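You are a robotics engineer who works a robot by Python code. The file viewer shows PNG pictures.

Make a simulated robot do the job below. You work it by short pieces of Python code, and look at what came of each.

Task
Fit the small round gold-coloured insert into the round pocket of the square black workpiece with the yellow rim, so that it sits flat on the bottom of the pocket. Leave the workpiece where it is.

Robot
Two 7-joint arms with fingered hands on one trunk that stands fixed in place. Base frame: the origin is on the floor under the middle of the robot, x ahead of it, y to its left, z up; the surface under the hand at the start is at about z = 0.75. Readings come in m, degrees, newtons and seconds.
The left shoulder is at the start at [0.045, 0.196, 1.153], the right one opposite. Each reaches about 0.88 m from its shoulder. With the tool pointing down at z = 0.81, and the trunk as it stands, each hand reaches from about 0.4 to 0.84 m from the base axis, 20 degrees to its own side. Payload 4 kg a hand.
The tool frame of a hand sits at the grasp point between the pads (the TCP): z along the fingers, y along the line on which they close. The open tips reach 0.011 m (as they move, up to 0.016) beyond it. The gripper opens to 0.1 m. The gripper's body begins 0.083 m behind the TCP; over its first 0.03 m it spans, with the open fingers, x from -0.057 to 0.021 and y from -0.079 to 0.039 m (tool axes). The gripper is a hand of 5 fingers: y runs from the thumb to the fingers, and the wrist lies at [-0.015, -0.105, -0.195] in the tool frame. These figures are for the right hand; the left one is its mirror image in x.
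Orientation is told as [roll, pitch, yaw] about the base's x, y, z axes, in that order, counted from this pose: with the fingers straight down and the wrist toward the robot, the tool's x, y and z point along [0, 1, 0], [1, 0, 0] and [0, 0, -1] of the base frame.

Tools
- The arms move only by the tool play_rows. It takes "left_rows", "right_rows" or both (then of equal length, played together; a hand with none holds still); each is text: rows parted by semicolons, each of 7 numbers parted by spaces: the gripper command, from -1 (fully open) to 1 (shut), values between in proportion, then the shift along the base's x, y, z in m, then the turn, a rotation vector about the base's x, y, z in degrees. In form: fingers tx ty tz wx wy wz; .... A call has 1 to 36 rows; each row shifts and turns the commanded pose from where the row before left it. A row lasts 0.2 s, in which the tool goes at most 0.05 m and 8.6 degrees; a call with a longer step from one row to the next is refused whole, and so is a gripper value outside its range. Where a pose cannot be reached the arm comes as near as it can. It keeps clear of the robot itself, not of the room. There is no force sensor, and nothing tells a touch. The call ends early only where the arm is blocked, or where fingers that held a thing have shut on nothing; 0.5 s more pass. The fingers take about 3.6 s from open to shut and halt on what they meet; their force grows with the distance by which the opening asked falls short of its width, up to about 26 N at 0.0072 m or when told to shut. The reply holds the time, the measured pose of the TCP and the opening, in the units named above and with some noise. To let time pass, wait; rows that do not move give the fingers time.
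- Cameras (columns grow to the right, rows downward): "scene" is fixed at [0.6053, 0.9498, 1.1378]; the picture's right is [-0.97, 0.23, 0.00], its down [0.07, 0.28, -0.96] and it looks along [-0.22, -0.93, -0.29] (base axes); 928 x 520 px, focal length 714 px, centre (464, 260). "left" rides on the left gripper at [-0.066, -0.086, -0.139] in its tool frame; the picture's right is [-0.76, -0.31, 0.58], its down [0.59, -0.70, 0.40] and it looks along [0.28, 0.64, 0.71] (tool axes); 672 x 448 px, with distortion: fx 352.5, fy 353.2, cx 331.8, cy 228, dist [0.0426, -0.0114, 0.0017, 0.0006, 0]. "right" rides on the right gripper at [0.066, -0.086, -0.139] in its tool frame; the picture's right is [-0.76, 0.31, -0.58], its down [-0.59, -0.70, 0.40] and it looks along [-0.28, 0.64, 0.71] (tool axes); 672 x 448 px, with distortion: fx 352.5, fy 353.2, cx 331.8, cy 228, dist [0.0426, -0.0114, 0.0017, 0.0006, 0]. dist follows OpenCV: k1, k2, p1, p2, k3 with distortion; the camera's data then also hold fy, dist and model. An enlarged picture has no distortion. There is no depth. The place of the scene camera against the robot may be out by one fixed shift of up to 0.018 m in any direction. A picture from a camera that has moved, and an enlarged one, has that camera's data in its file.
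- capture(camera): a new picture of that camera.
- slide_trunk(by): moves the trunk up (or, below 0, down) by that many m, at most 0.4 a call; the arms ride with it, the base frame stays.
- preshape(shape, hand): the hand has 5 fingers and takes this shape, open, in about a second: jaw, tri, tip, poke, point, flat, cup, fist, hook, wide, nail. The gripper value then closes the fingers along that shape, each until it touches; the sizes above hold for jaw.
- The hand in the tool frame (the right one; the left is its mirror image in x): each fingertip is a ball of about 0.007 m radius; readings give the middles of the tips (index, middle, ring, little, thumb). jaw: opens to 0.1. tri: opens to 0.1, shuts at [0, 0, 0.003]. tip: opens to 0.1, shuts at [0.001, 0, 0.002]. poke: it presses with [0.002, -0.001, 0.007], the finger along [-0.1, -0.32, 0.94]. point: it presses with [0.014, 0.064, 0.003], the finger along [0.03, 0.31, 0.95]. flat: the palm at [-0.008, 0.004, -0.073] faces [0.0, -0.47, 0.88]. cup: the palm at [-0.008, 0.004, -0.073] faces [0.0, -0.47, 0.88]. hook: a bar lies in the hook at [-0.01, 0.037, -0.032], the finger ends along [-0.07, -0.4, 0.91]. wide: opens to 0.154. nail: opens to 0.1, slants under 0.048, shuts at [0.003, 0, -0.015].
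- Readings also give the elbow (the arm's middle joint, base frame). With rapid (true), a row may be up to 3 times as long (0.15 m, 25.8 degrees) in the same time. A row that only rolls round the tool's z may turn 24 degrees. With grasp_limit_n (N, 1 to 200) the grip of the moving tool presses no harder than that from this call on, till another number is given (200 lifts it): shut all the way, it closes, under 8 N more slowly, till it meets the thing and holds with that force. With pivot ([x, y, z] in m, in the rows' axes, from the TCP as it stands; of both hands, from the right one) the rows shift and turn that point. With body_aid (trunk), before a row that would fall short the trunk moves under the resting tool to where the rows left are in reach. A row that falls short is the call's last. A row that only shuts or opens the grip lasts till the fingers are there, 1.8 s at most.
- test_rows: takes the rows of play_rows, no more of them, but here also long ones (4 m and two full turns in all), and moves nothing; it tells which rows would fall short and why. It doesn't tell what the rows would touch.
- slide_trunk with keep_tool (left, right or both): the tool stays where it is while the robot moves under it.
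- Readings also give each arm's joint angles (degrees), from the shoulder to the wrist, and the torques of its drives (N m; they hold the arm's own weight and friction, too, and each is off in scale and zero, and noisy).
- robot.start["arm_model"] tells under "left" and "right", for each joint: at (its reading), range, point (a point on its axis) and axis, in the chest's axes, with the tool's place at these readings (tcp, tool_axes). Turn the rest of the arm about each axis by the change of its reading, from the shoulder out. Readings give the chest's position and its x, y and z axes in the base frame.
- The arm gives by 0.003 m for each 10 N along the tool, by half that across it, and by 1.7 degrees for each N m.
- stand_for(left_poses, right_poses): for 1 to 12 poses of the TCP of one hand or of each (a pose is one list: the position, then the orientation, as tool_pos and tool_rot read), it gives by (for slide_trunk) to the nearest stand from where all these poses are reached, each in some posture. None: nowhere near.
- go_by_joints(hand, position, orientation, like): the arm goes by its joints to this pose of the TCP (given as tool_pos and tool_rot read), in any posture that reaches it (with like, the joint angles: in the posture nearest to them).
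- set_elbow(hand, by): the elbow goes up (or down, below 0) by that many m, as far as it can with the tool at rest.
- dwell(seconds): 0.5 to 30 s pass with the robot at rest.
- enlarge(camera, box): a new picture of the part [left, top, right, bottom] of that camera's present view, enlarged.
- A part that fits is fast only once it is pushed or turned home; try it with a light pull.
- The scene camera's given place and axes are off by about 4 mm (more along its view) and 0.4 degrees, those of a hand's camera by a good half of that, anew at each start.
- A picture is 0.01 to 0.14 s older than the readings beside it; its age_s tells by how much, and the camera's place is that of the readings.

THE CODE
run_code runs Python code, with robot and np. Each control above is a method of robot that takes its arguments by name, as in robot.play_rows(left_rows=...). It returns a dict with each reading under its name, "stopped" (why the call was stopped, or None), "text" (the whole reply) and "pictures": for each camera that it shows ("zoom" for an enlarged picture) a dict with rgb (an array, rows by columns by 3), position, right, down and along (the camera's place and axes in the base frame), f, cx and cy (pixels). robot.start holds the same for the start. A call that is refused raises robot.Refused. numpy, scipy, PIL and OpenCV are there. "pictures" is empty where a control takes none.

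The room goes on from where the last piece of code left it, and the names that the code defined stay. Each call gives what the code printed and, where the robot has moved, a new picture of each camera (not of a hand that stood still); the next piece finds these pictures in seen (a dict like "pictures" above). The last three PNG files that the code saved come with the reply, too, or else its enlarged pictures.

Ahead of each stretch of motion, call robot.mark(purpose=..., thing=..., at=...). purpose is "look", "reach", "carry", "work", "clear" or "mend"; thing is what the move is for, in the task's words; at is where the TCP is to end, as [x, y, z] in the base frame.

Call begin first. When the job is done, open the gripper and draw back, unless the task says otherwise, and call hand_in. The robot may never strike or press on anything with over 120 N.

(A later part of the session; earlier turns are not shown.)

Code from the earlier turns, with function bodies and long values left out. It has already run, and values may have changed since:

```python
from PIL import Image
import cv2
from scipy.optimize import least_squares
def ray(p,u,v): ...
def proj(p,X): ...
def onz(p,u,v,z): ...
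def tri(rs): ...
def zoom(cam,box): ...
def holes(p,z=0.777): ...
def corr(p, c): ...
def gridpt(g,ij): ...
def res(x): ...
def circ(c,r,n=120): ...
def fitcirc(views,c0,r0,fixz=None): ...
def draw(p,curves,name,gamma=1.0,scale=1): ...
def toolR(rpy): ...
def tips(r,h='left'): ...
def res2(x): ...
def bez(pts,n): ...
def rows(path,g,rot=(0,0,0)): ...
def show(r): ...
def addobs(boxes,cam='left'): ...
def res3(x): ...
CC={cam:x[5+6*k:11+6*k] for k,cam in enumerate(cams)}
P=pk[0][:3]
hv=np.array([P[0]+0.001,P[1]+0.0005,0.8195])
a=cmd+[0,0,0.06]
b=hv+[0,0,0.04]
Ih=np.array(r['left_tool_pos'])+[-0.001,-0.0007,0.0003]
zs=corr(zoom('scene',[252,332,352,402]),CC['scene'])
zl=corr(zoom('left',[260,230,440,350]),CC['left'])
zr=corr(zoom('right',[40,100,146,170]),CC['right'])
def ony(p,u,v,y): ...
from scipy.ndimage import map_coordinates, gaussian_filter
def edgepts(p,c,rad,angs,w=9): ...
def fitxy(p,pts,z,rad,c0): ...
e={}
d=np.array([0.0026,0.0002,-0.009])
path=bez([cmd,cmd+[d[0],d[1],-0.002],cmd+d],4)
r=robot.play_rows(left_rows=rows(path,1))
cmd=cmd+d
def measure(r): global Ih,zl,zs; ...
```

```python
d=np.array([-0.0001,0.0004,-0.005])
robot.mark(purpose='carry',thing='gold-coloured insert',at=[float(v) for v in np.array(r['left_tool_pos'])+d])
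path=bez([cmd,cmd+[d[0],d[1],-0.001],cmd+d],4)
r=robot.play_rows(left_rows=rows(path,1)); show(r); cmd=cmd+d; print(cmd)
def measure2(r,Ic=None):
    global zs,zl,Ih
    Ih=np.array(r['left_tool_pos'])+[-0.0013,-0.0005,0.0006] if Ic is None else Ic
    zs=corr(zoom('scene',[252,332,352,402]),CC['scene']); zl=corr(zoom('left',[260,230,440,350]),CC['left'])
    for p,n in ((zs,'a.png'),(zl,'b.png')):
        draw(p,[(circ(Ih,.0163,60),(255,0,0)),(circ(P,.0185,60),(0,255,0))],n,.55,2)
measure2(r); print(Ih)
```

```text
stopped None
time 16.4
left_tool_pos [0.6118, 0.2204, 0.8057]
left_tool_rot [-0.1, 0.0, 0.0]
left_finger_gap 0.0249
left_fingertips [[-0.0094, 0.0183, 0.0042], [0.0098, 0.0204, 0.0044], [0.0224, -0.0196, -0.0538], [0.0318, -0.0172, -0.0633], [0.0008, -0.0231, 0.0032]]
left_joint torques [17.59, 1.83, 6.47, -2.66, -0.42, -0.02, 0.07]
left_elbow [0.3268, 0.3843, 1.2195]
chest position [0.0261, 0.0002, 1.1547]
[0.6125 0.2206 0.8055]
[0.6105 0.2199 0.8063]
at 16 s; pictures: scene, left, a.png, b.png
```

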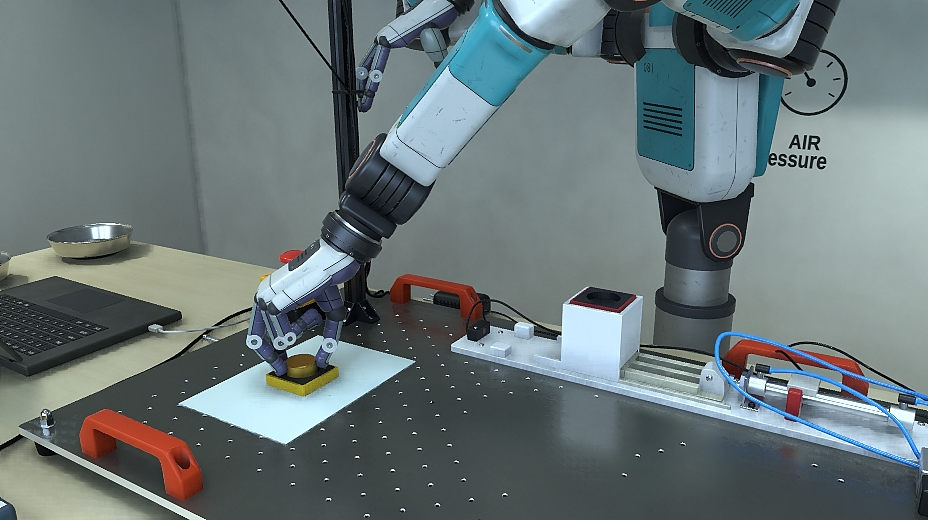

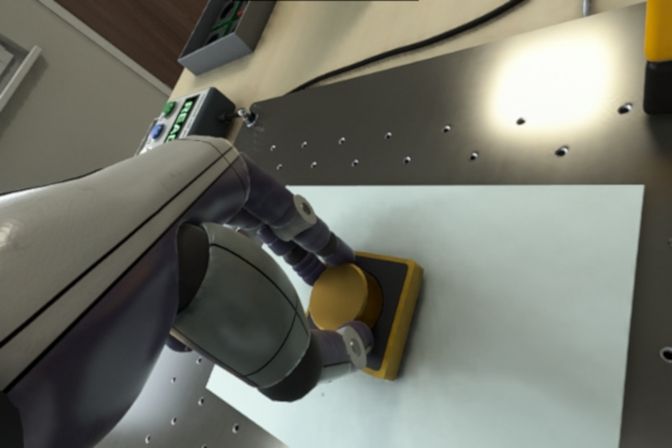

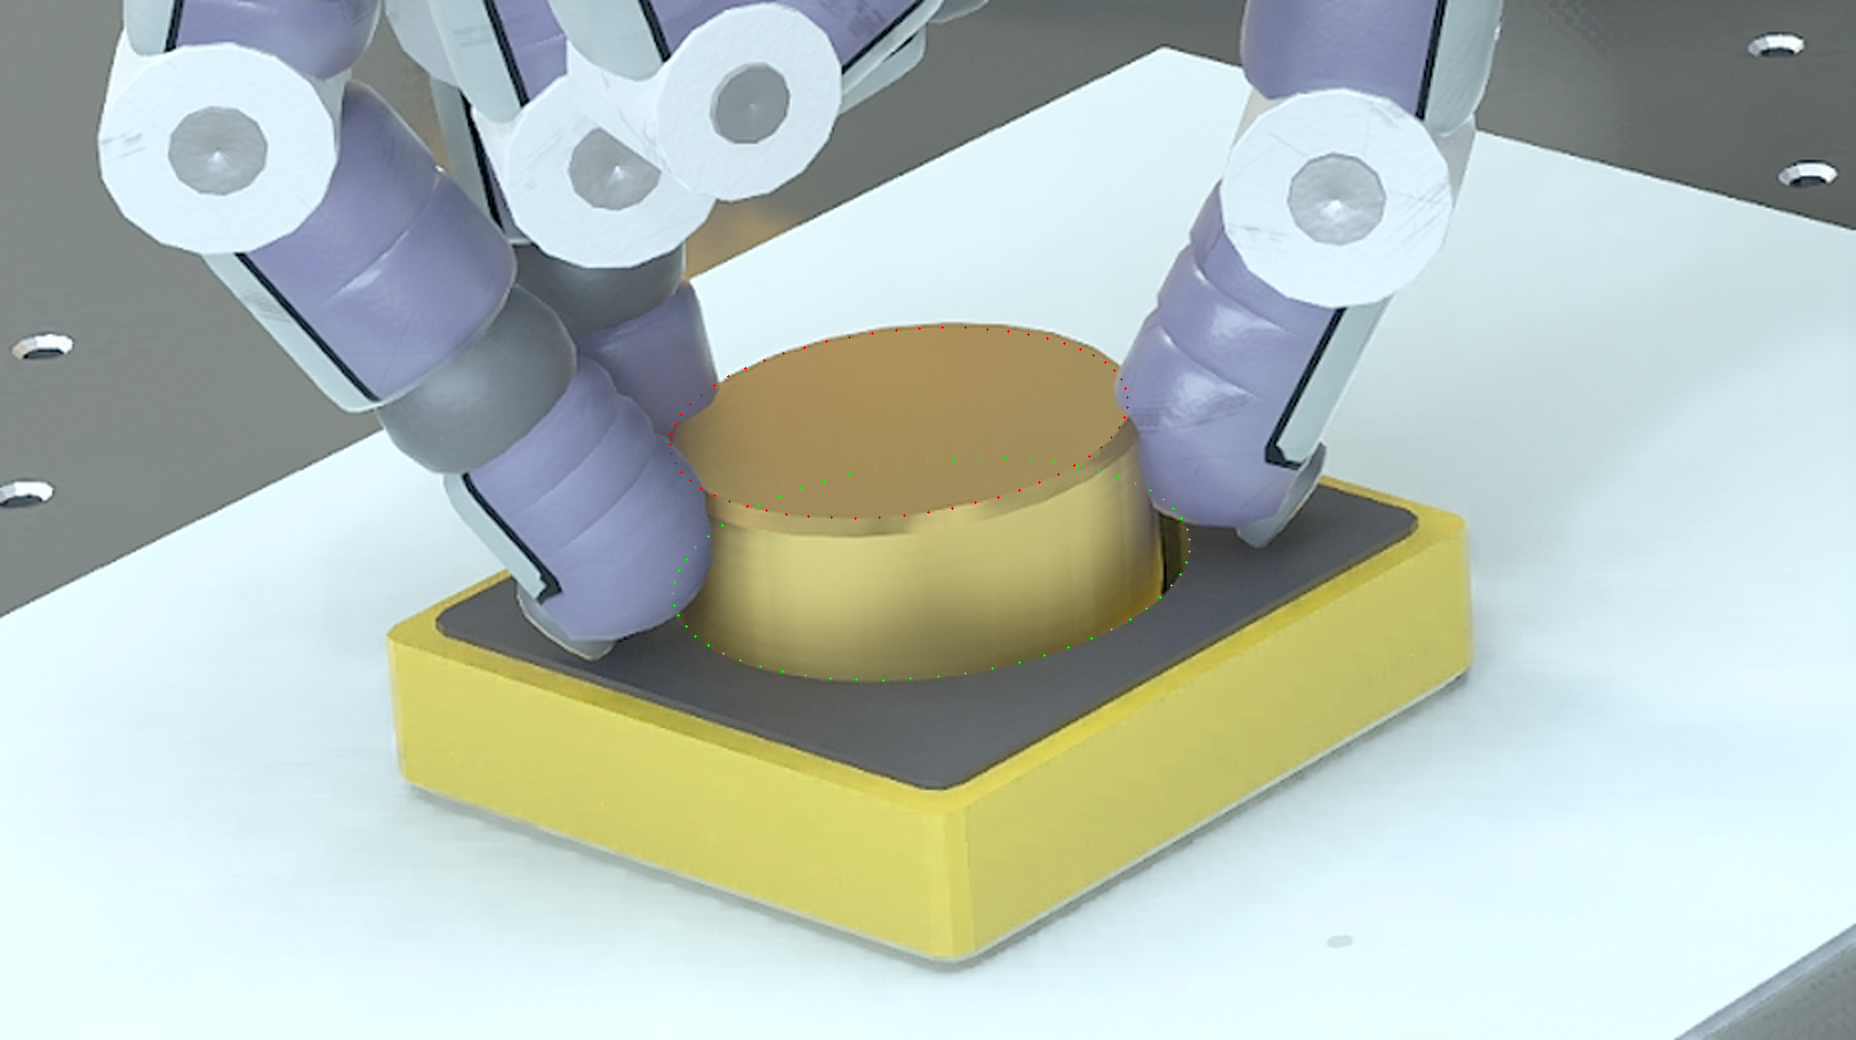

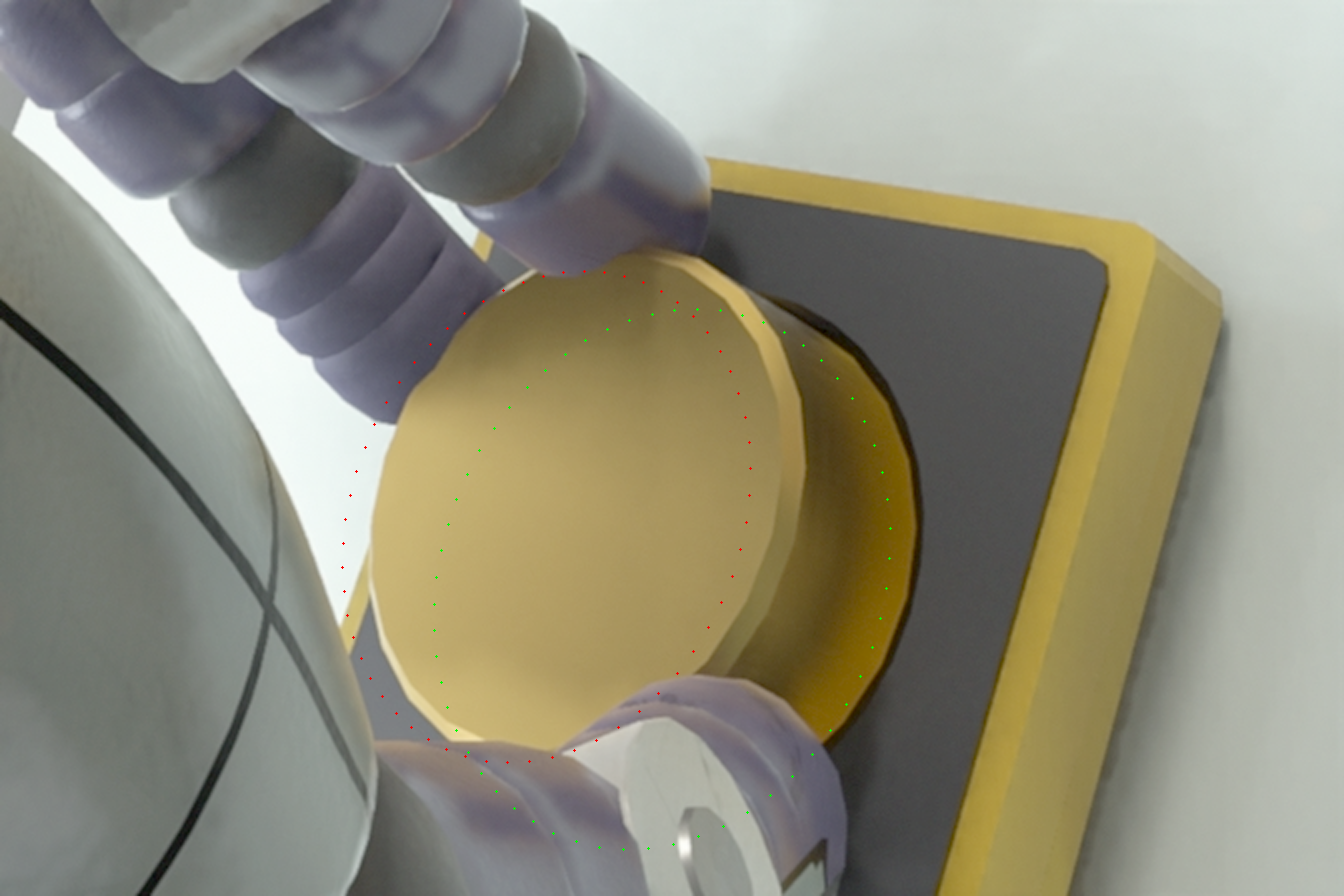

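```python
robot.mark(purpose='clear',thing='gold-coloured insert',at=[float(v) for v in cmd+[0,0,0.025]])
r=robot.play_rows(left_rows="0.05 0 0 0 0 0 0; 0.05 0 0 0.005 0 0 0; 0.05 0 0 0.012 0 0 0; 0.05 0 0 0.008 0 0 0"); show(r); cmd=cmd+[0,0,.025]
measure2(r,P+[0,0,0.0161-0.0083])
```

```text
stopped None
time 18.7
left_tool_pos [0.612, 0.2209, 0.8306]
left_tool_rot [-0.1, 0.0, -0.1]
left_finger_gap 0.0511
left_fingertips [[-0.0089, 0.0309, 0.0037], [0.0088, 0.0303, 0.0039], [0.0247, -0.0163, -0.0416], [0.0335, -0.0158, -0.0485], [0.0006, -0.0319, 0.003]]
left_joint torques [16.63, 2.93, 5.71, -3.26, -0.19, 0.15, -0.05]
left_elbow [0.3236, 0.383, 1.241]
chest position [0.0261, -0.0, 1.1547]
at 19 s; pictures: scene, left, a.png, b.png
```

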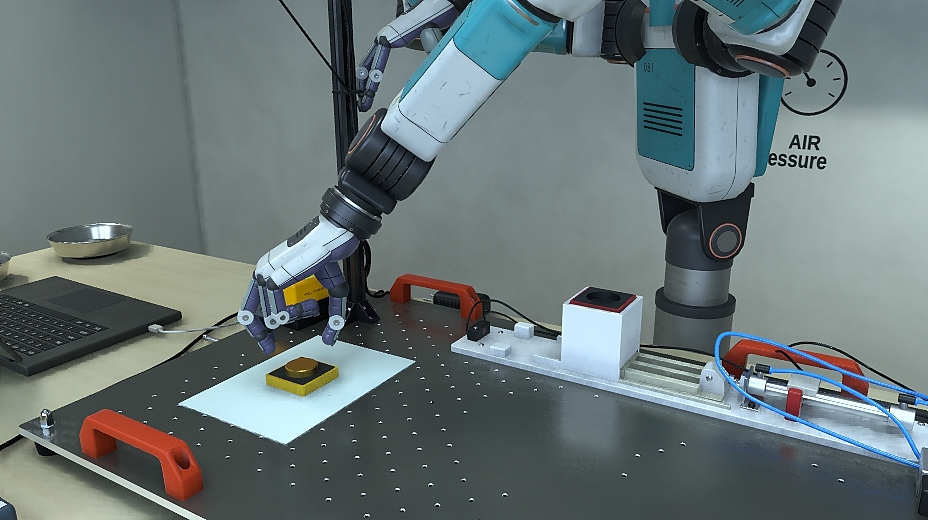

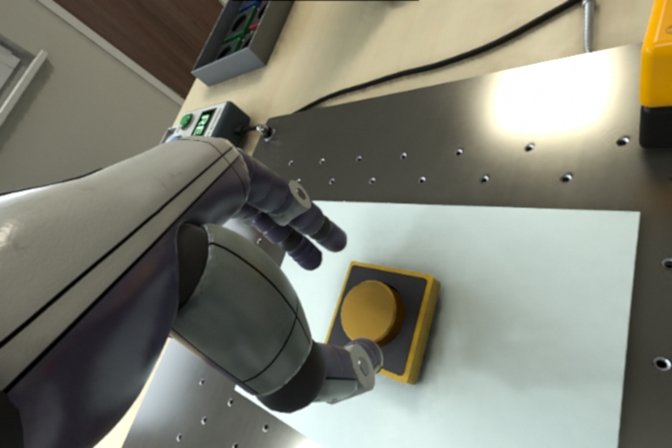

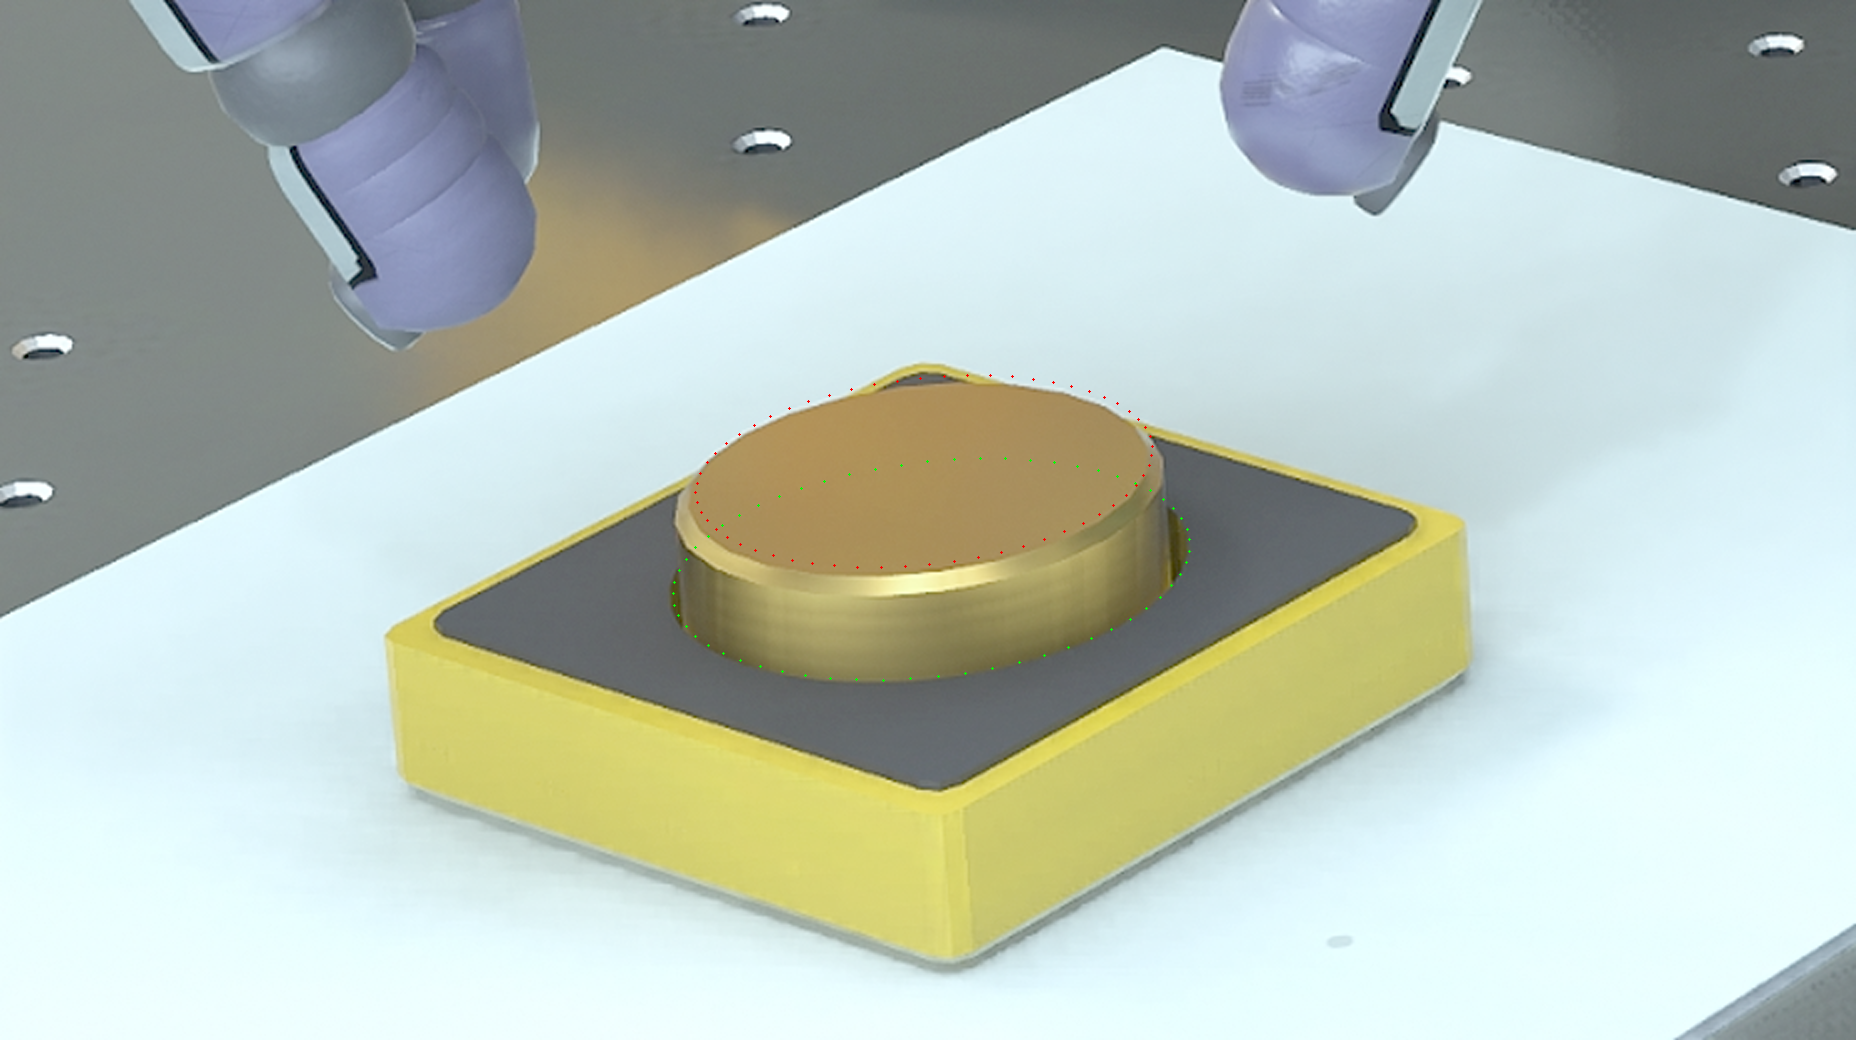

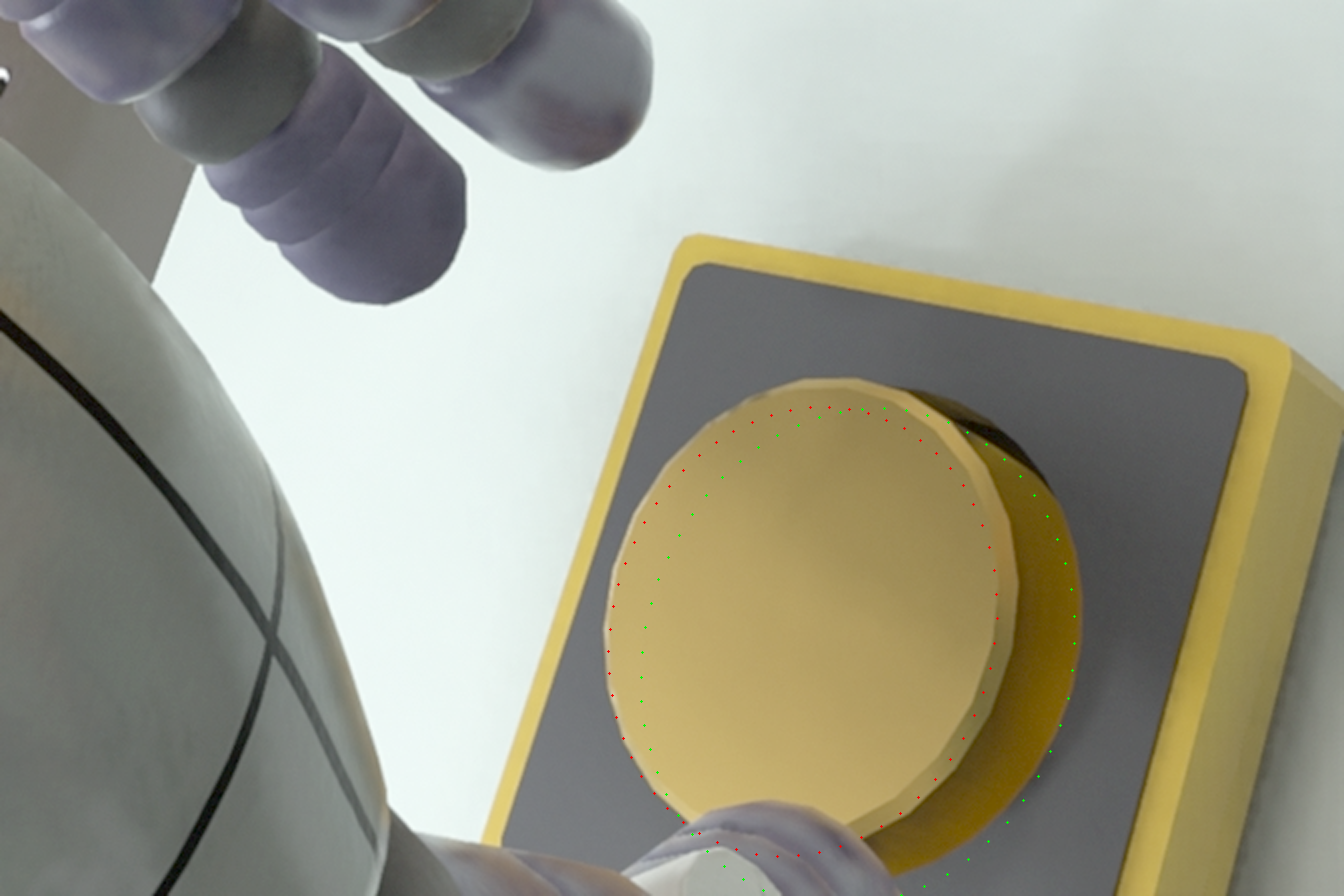

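```python
end=np.array([0.53,0.34,0.98])
robot.mark(purpose='clear',thing='gold-coloured insert',at=[float(v) for v in end])
r=robot.play_rows(left_rows=rows(bez([cmd,cmd+[0,0,0.08],end],10),-1)); show(r); cmd=end
zs=corr(zoom('scene',[252,340,352,410]),CC['scene']); zr=corr(zoom('right',[40,110,146,180]),CC['right'])
It=P+[0.0004,0.0005,0.0075]
es=edgepts(zs,It,.0163,np.r_[-150:-40:5],4); er=edgepts(zr,It,.0163,np.r_[-30:90:5],6)
ps=fitxy(zs,edgepts(zs,P,.0185,np.r_[10:170:5],5),P[2],.0185,P); pr=fitxy(zr,edgepts(zr,P,.0185,np.r_[140:290:5],6),P[2],.0185,P)
print('pocket',ps,pr)
for dz in (.006,.007,.008,.009): print(dz,fitxy(zs,es,P[2]+dz,.0163,It)[0]-ps[0],fitxy(zr,er,P[2]+dz,.0167,It)[0]-pr[0])
for p,n in ((zs,'a.png'),(zr,'b.png')): draw(p,[(circ(It,.0163,60),(255,0,0)),(circ(P,.0185,60),(0,255,0))],n,.6)
```

```text
stopped None
time 21.0
left_tool_pos [0.5273, 0.3413, 0.9812]
left_tool_rot [-0.2, 0.0, -0.1]
left_finger_gap 0.0996
left_fingertips [[-0.0086, 0.0552, 0.0006], [0.0082, 0.057, 0.0038], [0.0247, -0.0163, -0.0416], [0.0335, -0.0158, -0.0485], [0.0005, -0.0576, 0.0032]]
left_joint torques [10.9, 10.56, 7.2, -3.07, -0.25, 0.48, 0.05]
left_elbow [0.1613, 0.4856, 1.2996]
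chest position [0.0253, 0.0006, 1.1531]
pocket (array([0.6092, 0.2198]), 0.031) (array([0.6092, 0.2197]), 0.016)
0.006 [ 0.0003 -0.0032] [0.0011 0.0014]
0.007 [ 0.0003 -0.0009] [0.0005 0.001 ]
0.008 [0.0003 0.0014] [-0.0002  0.0006]
0.009 [0.0003 0.0036] [-0.0008  0.0002]
at 21 s; pictures: scene, left, a.png, b.png
```

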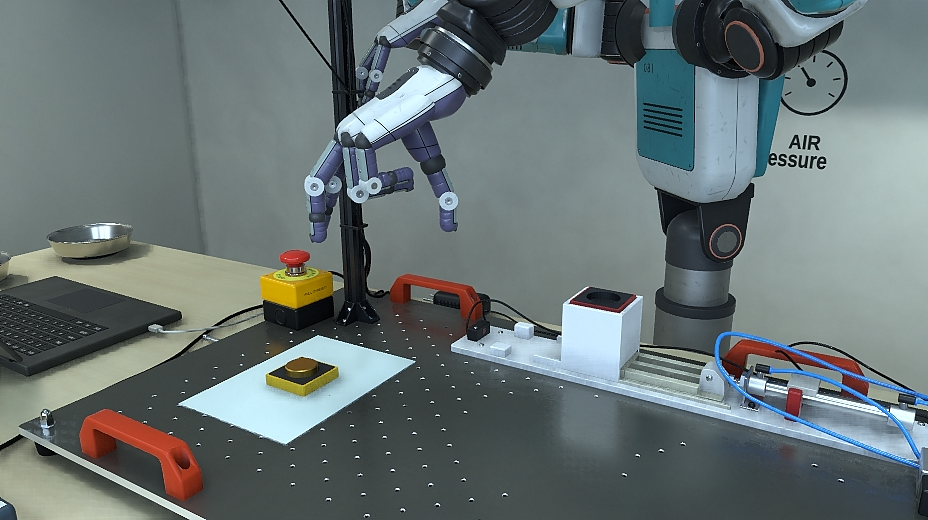

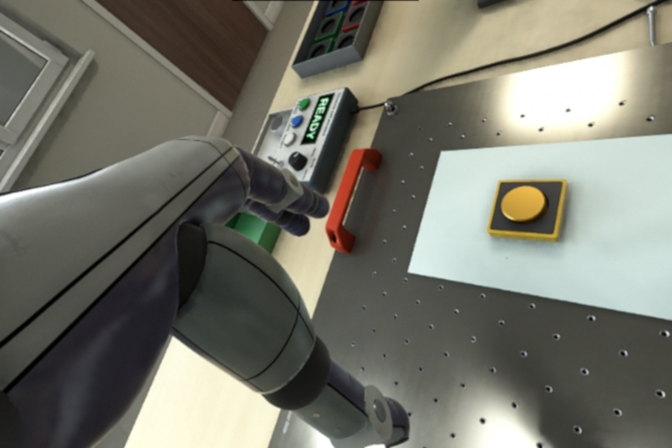

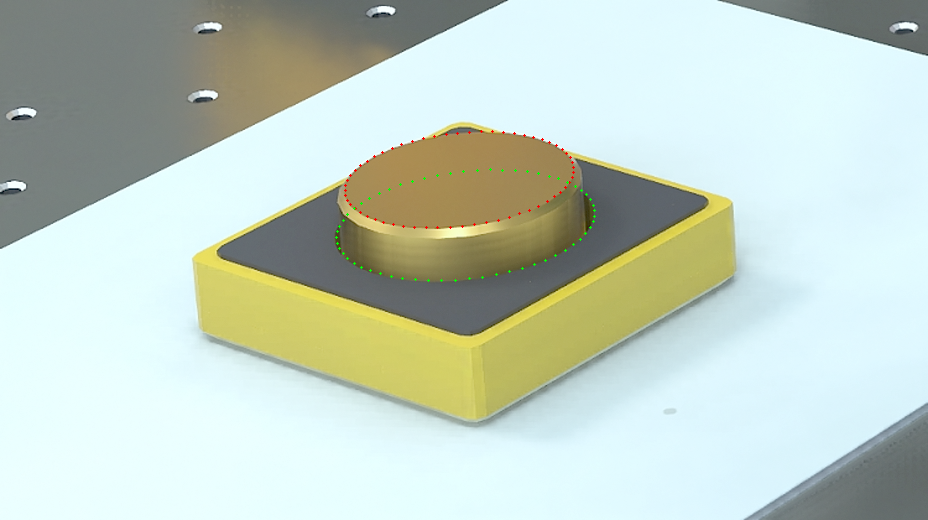

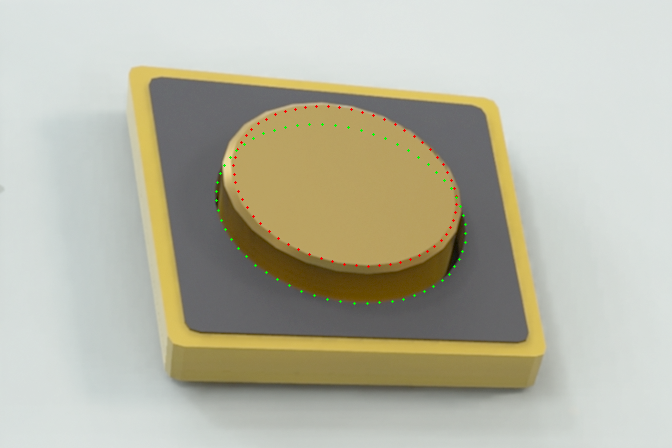

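Request:
hand_in()

```text
Handed in.
```

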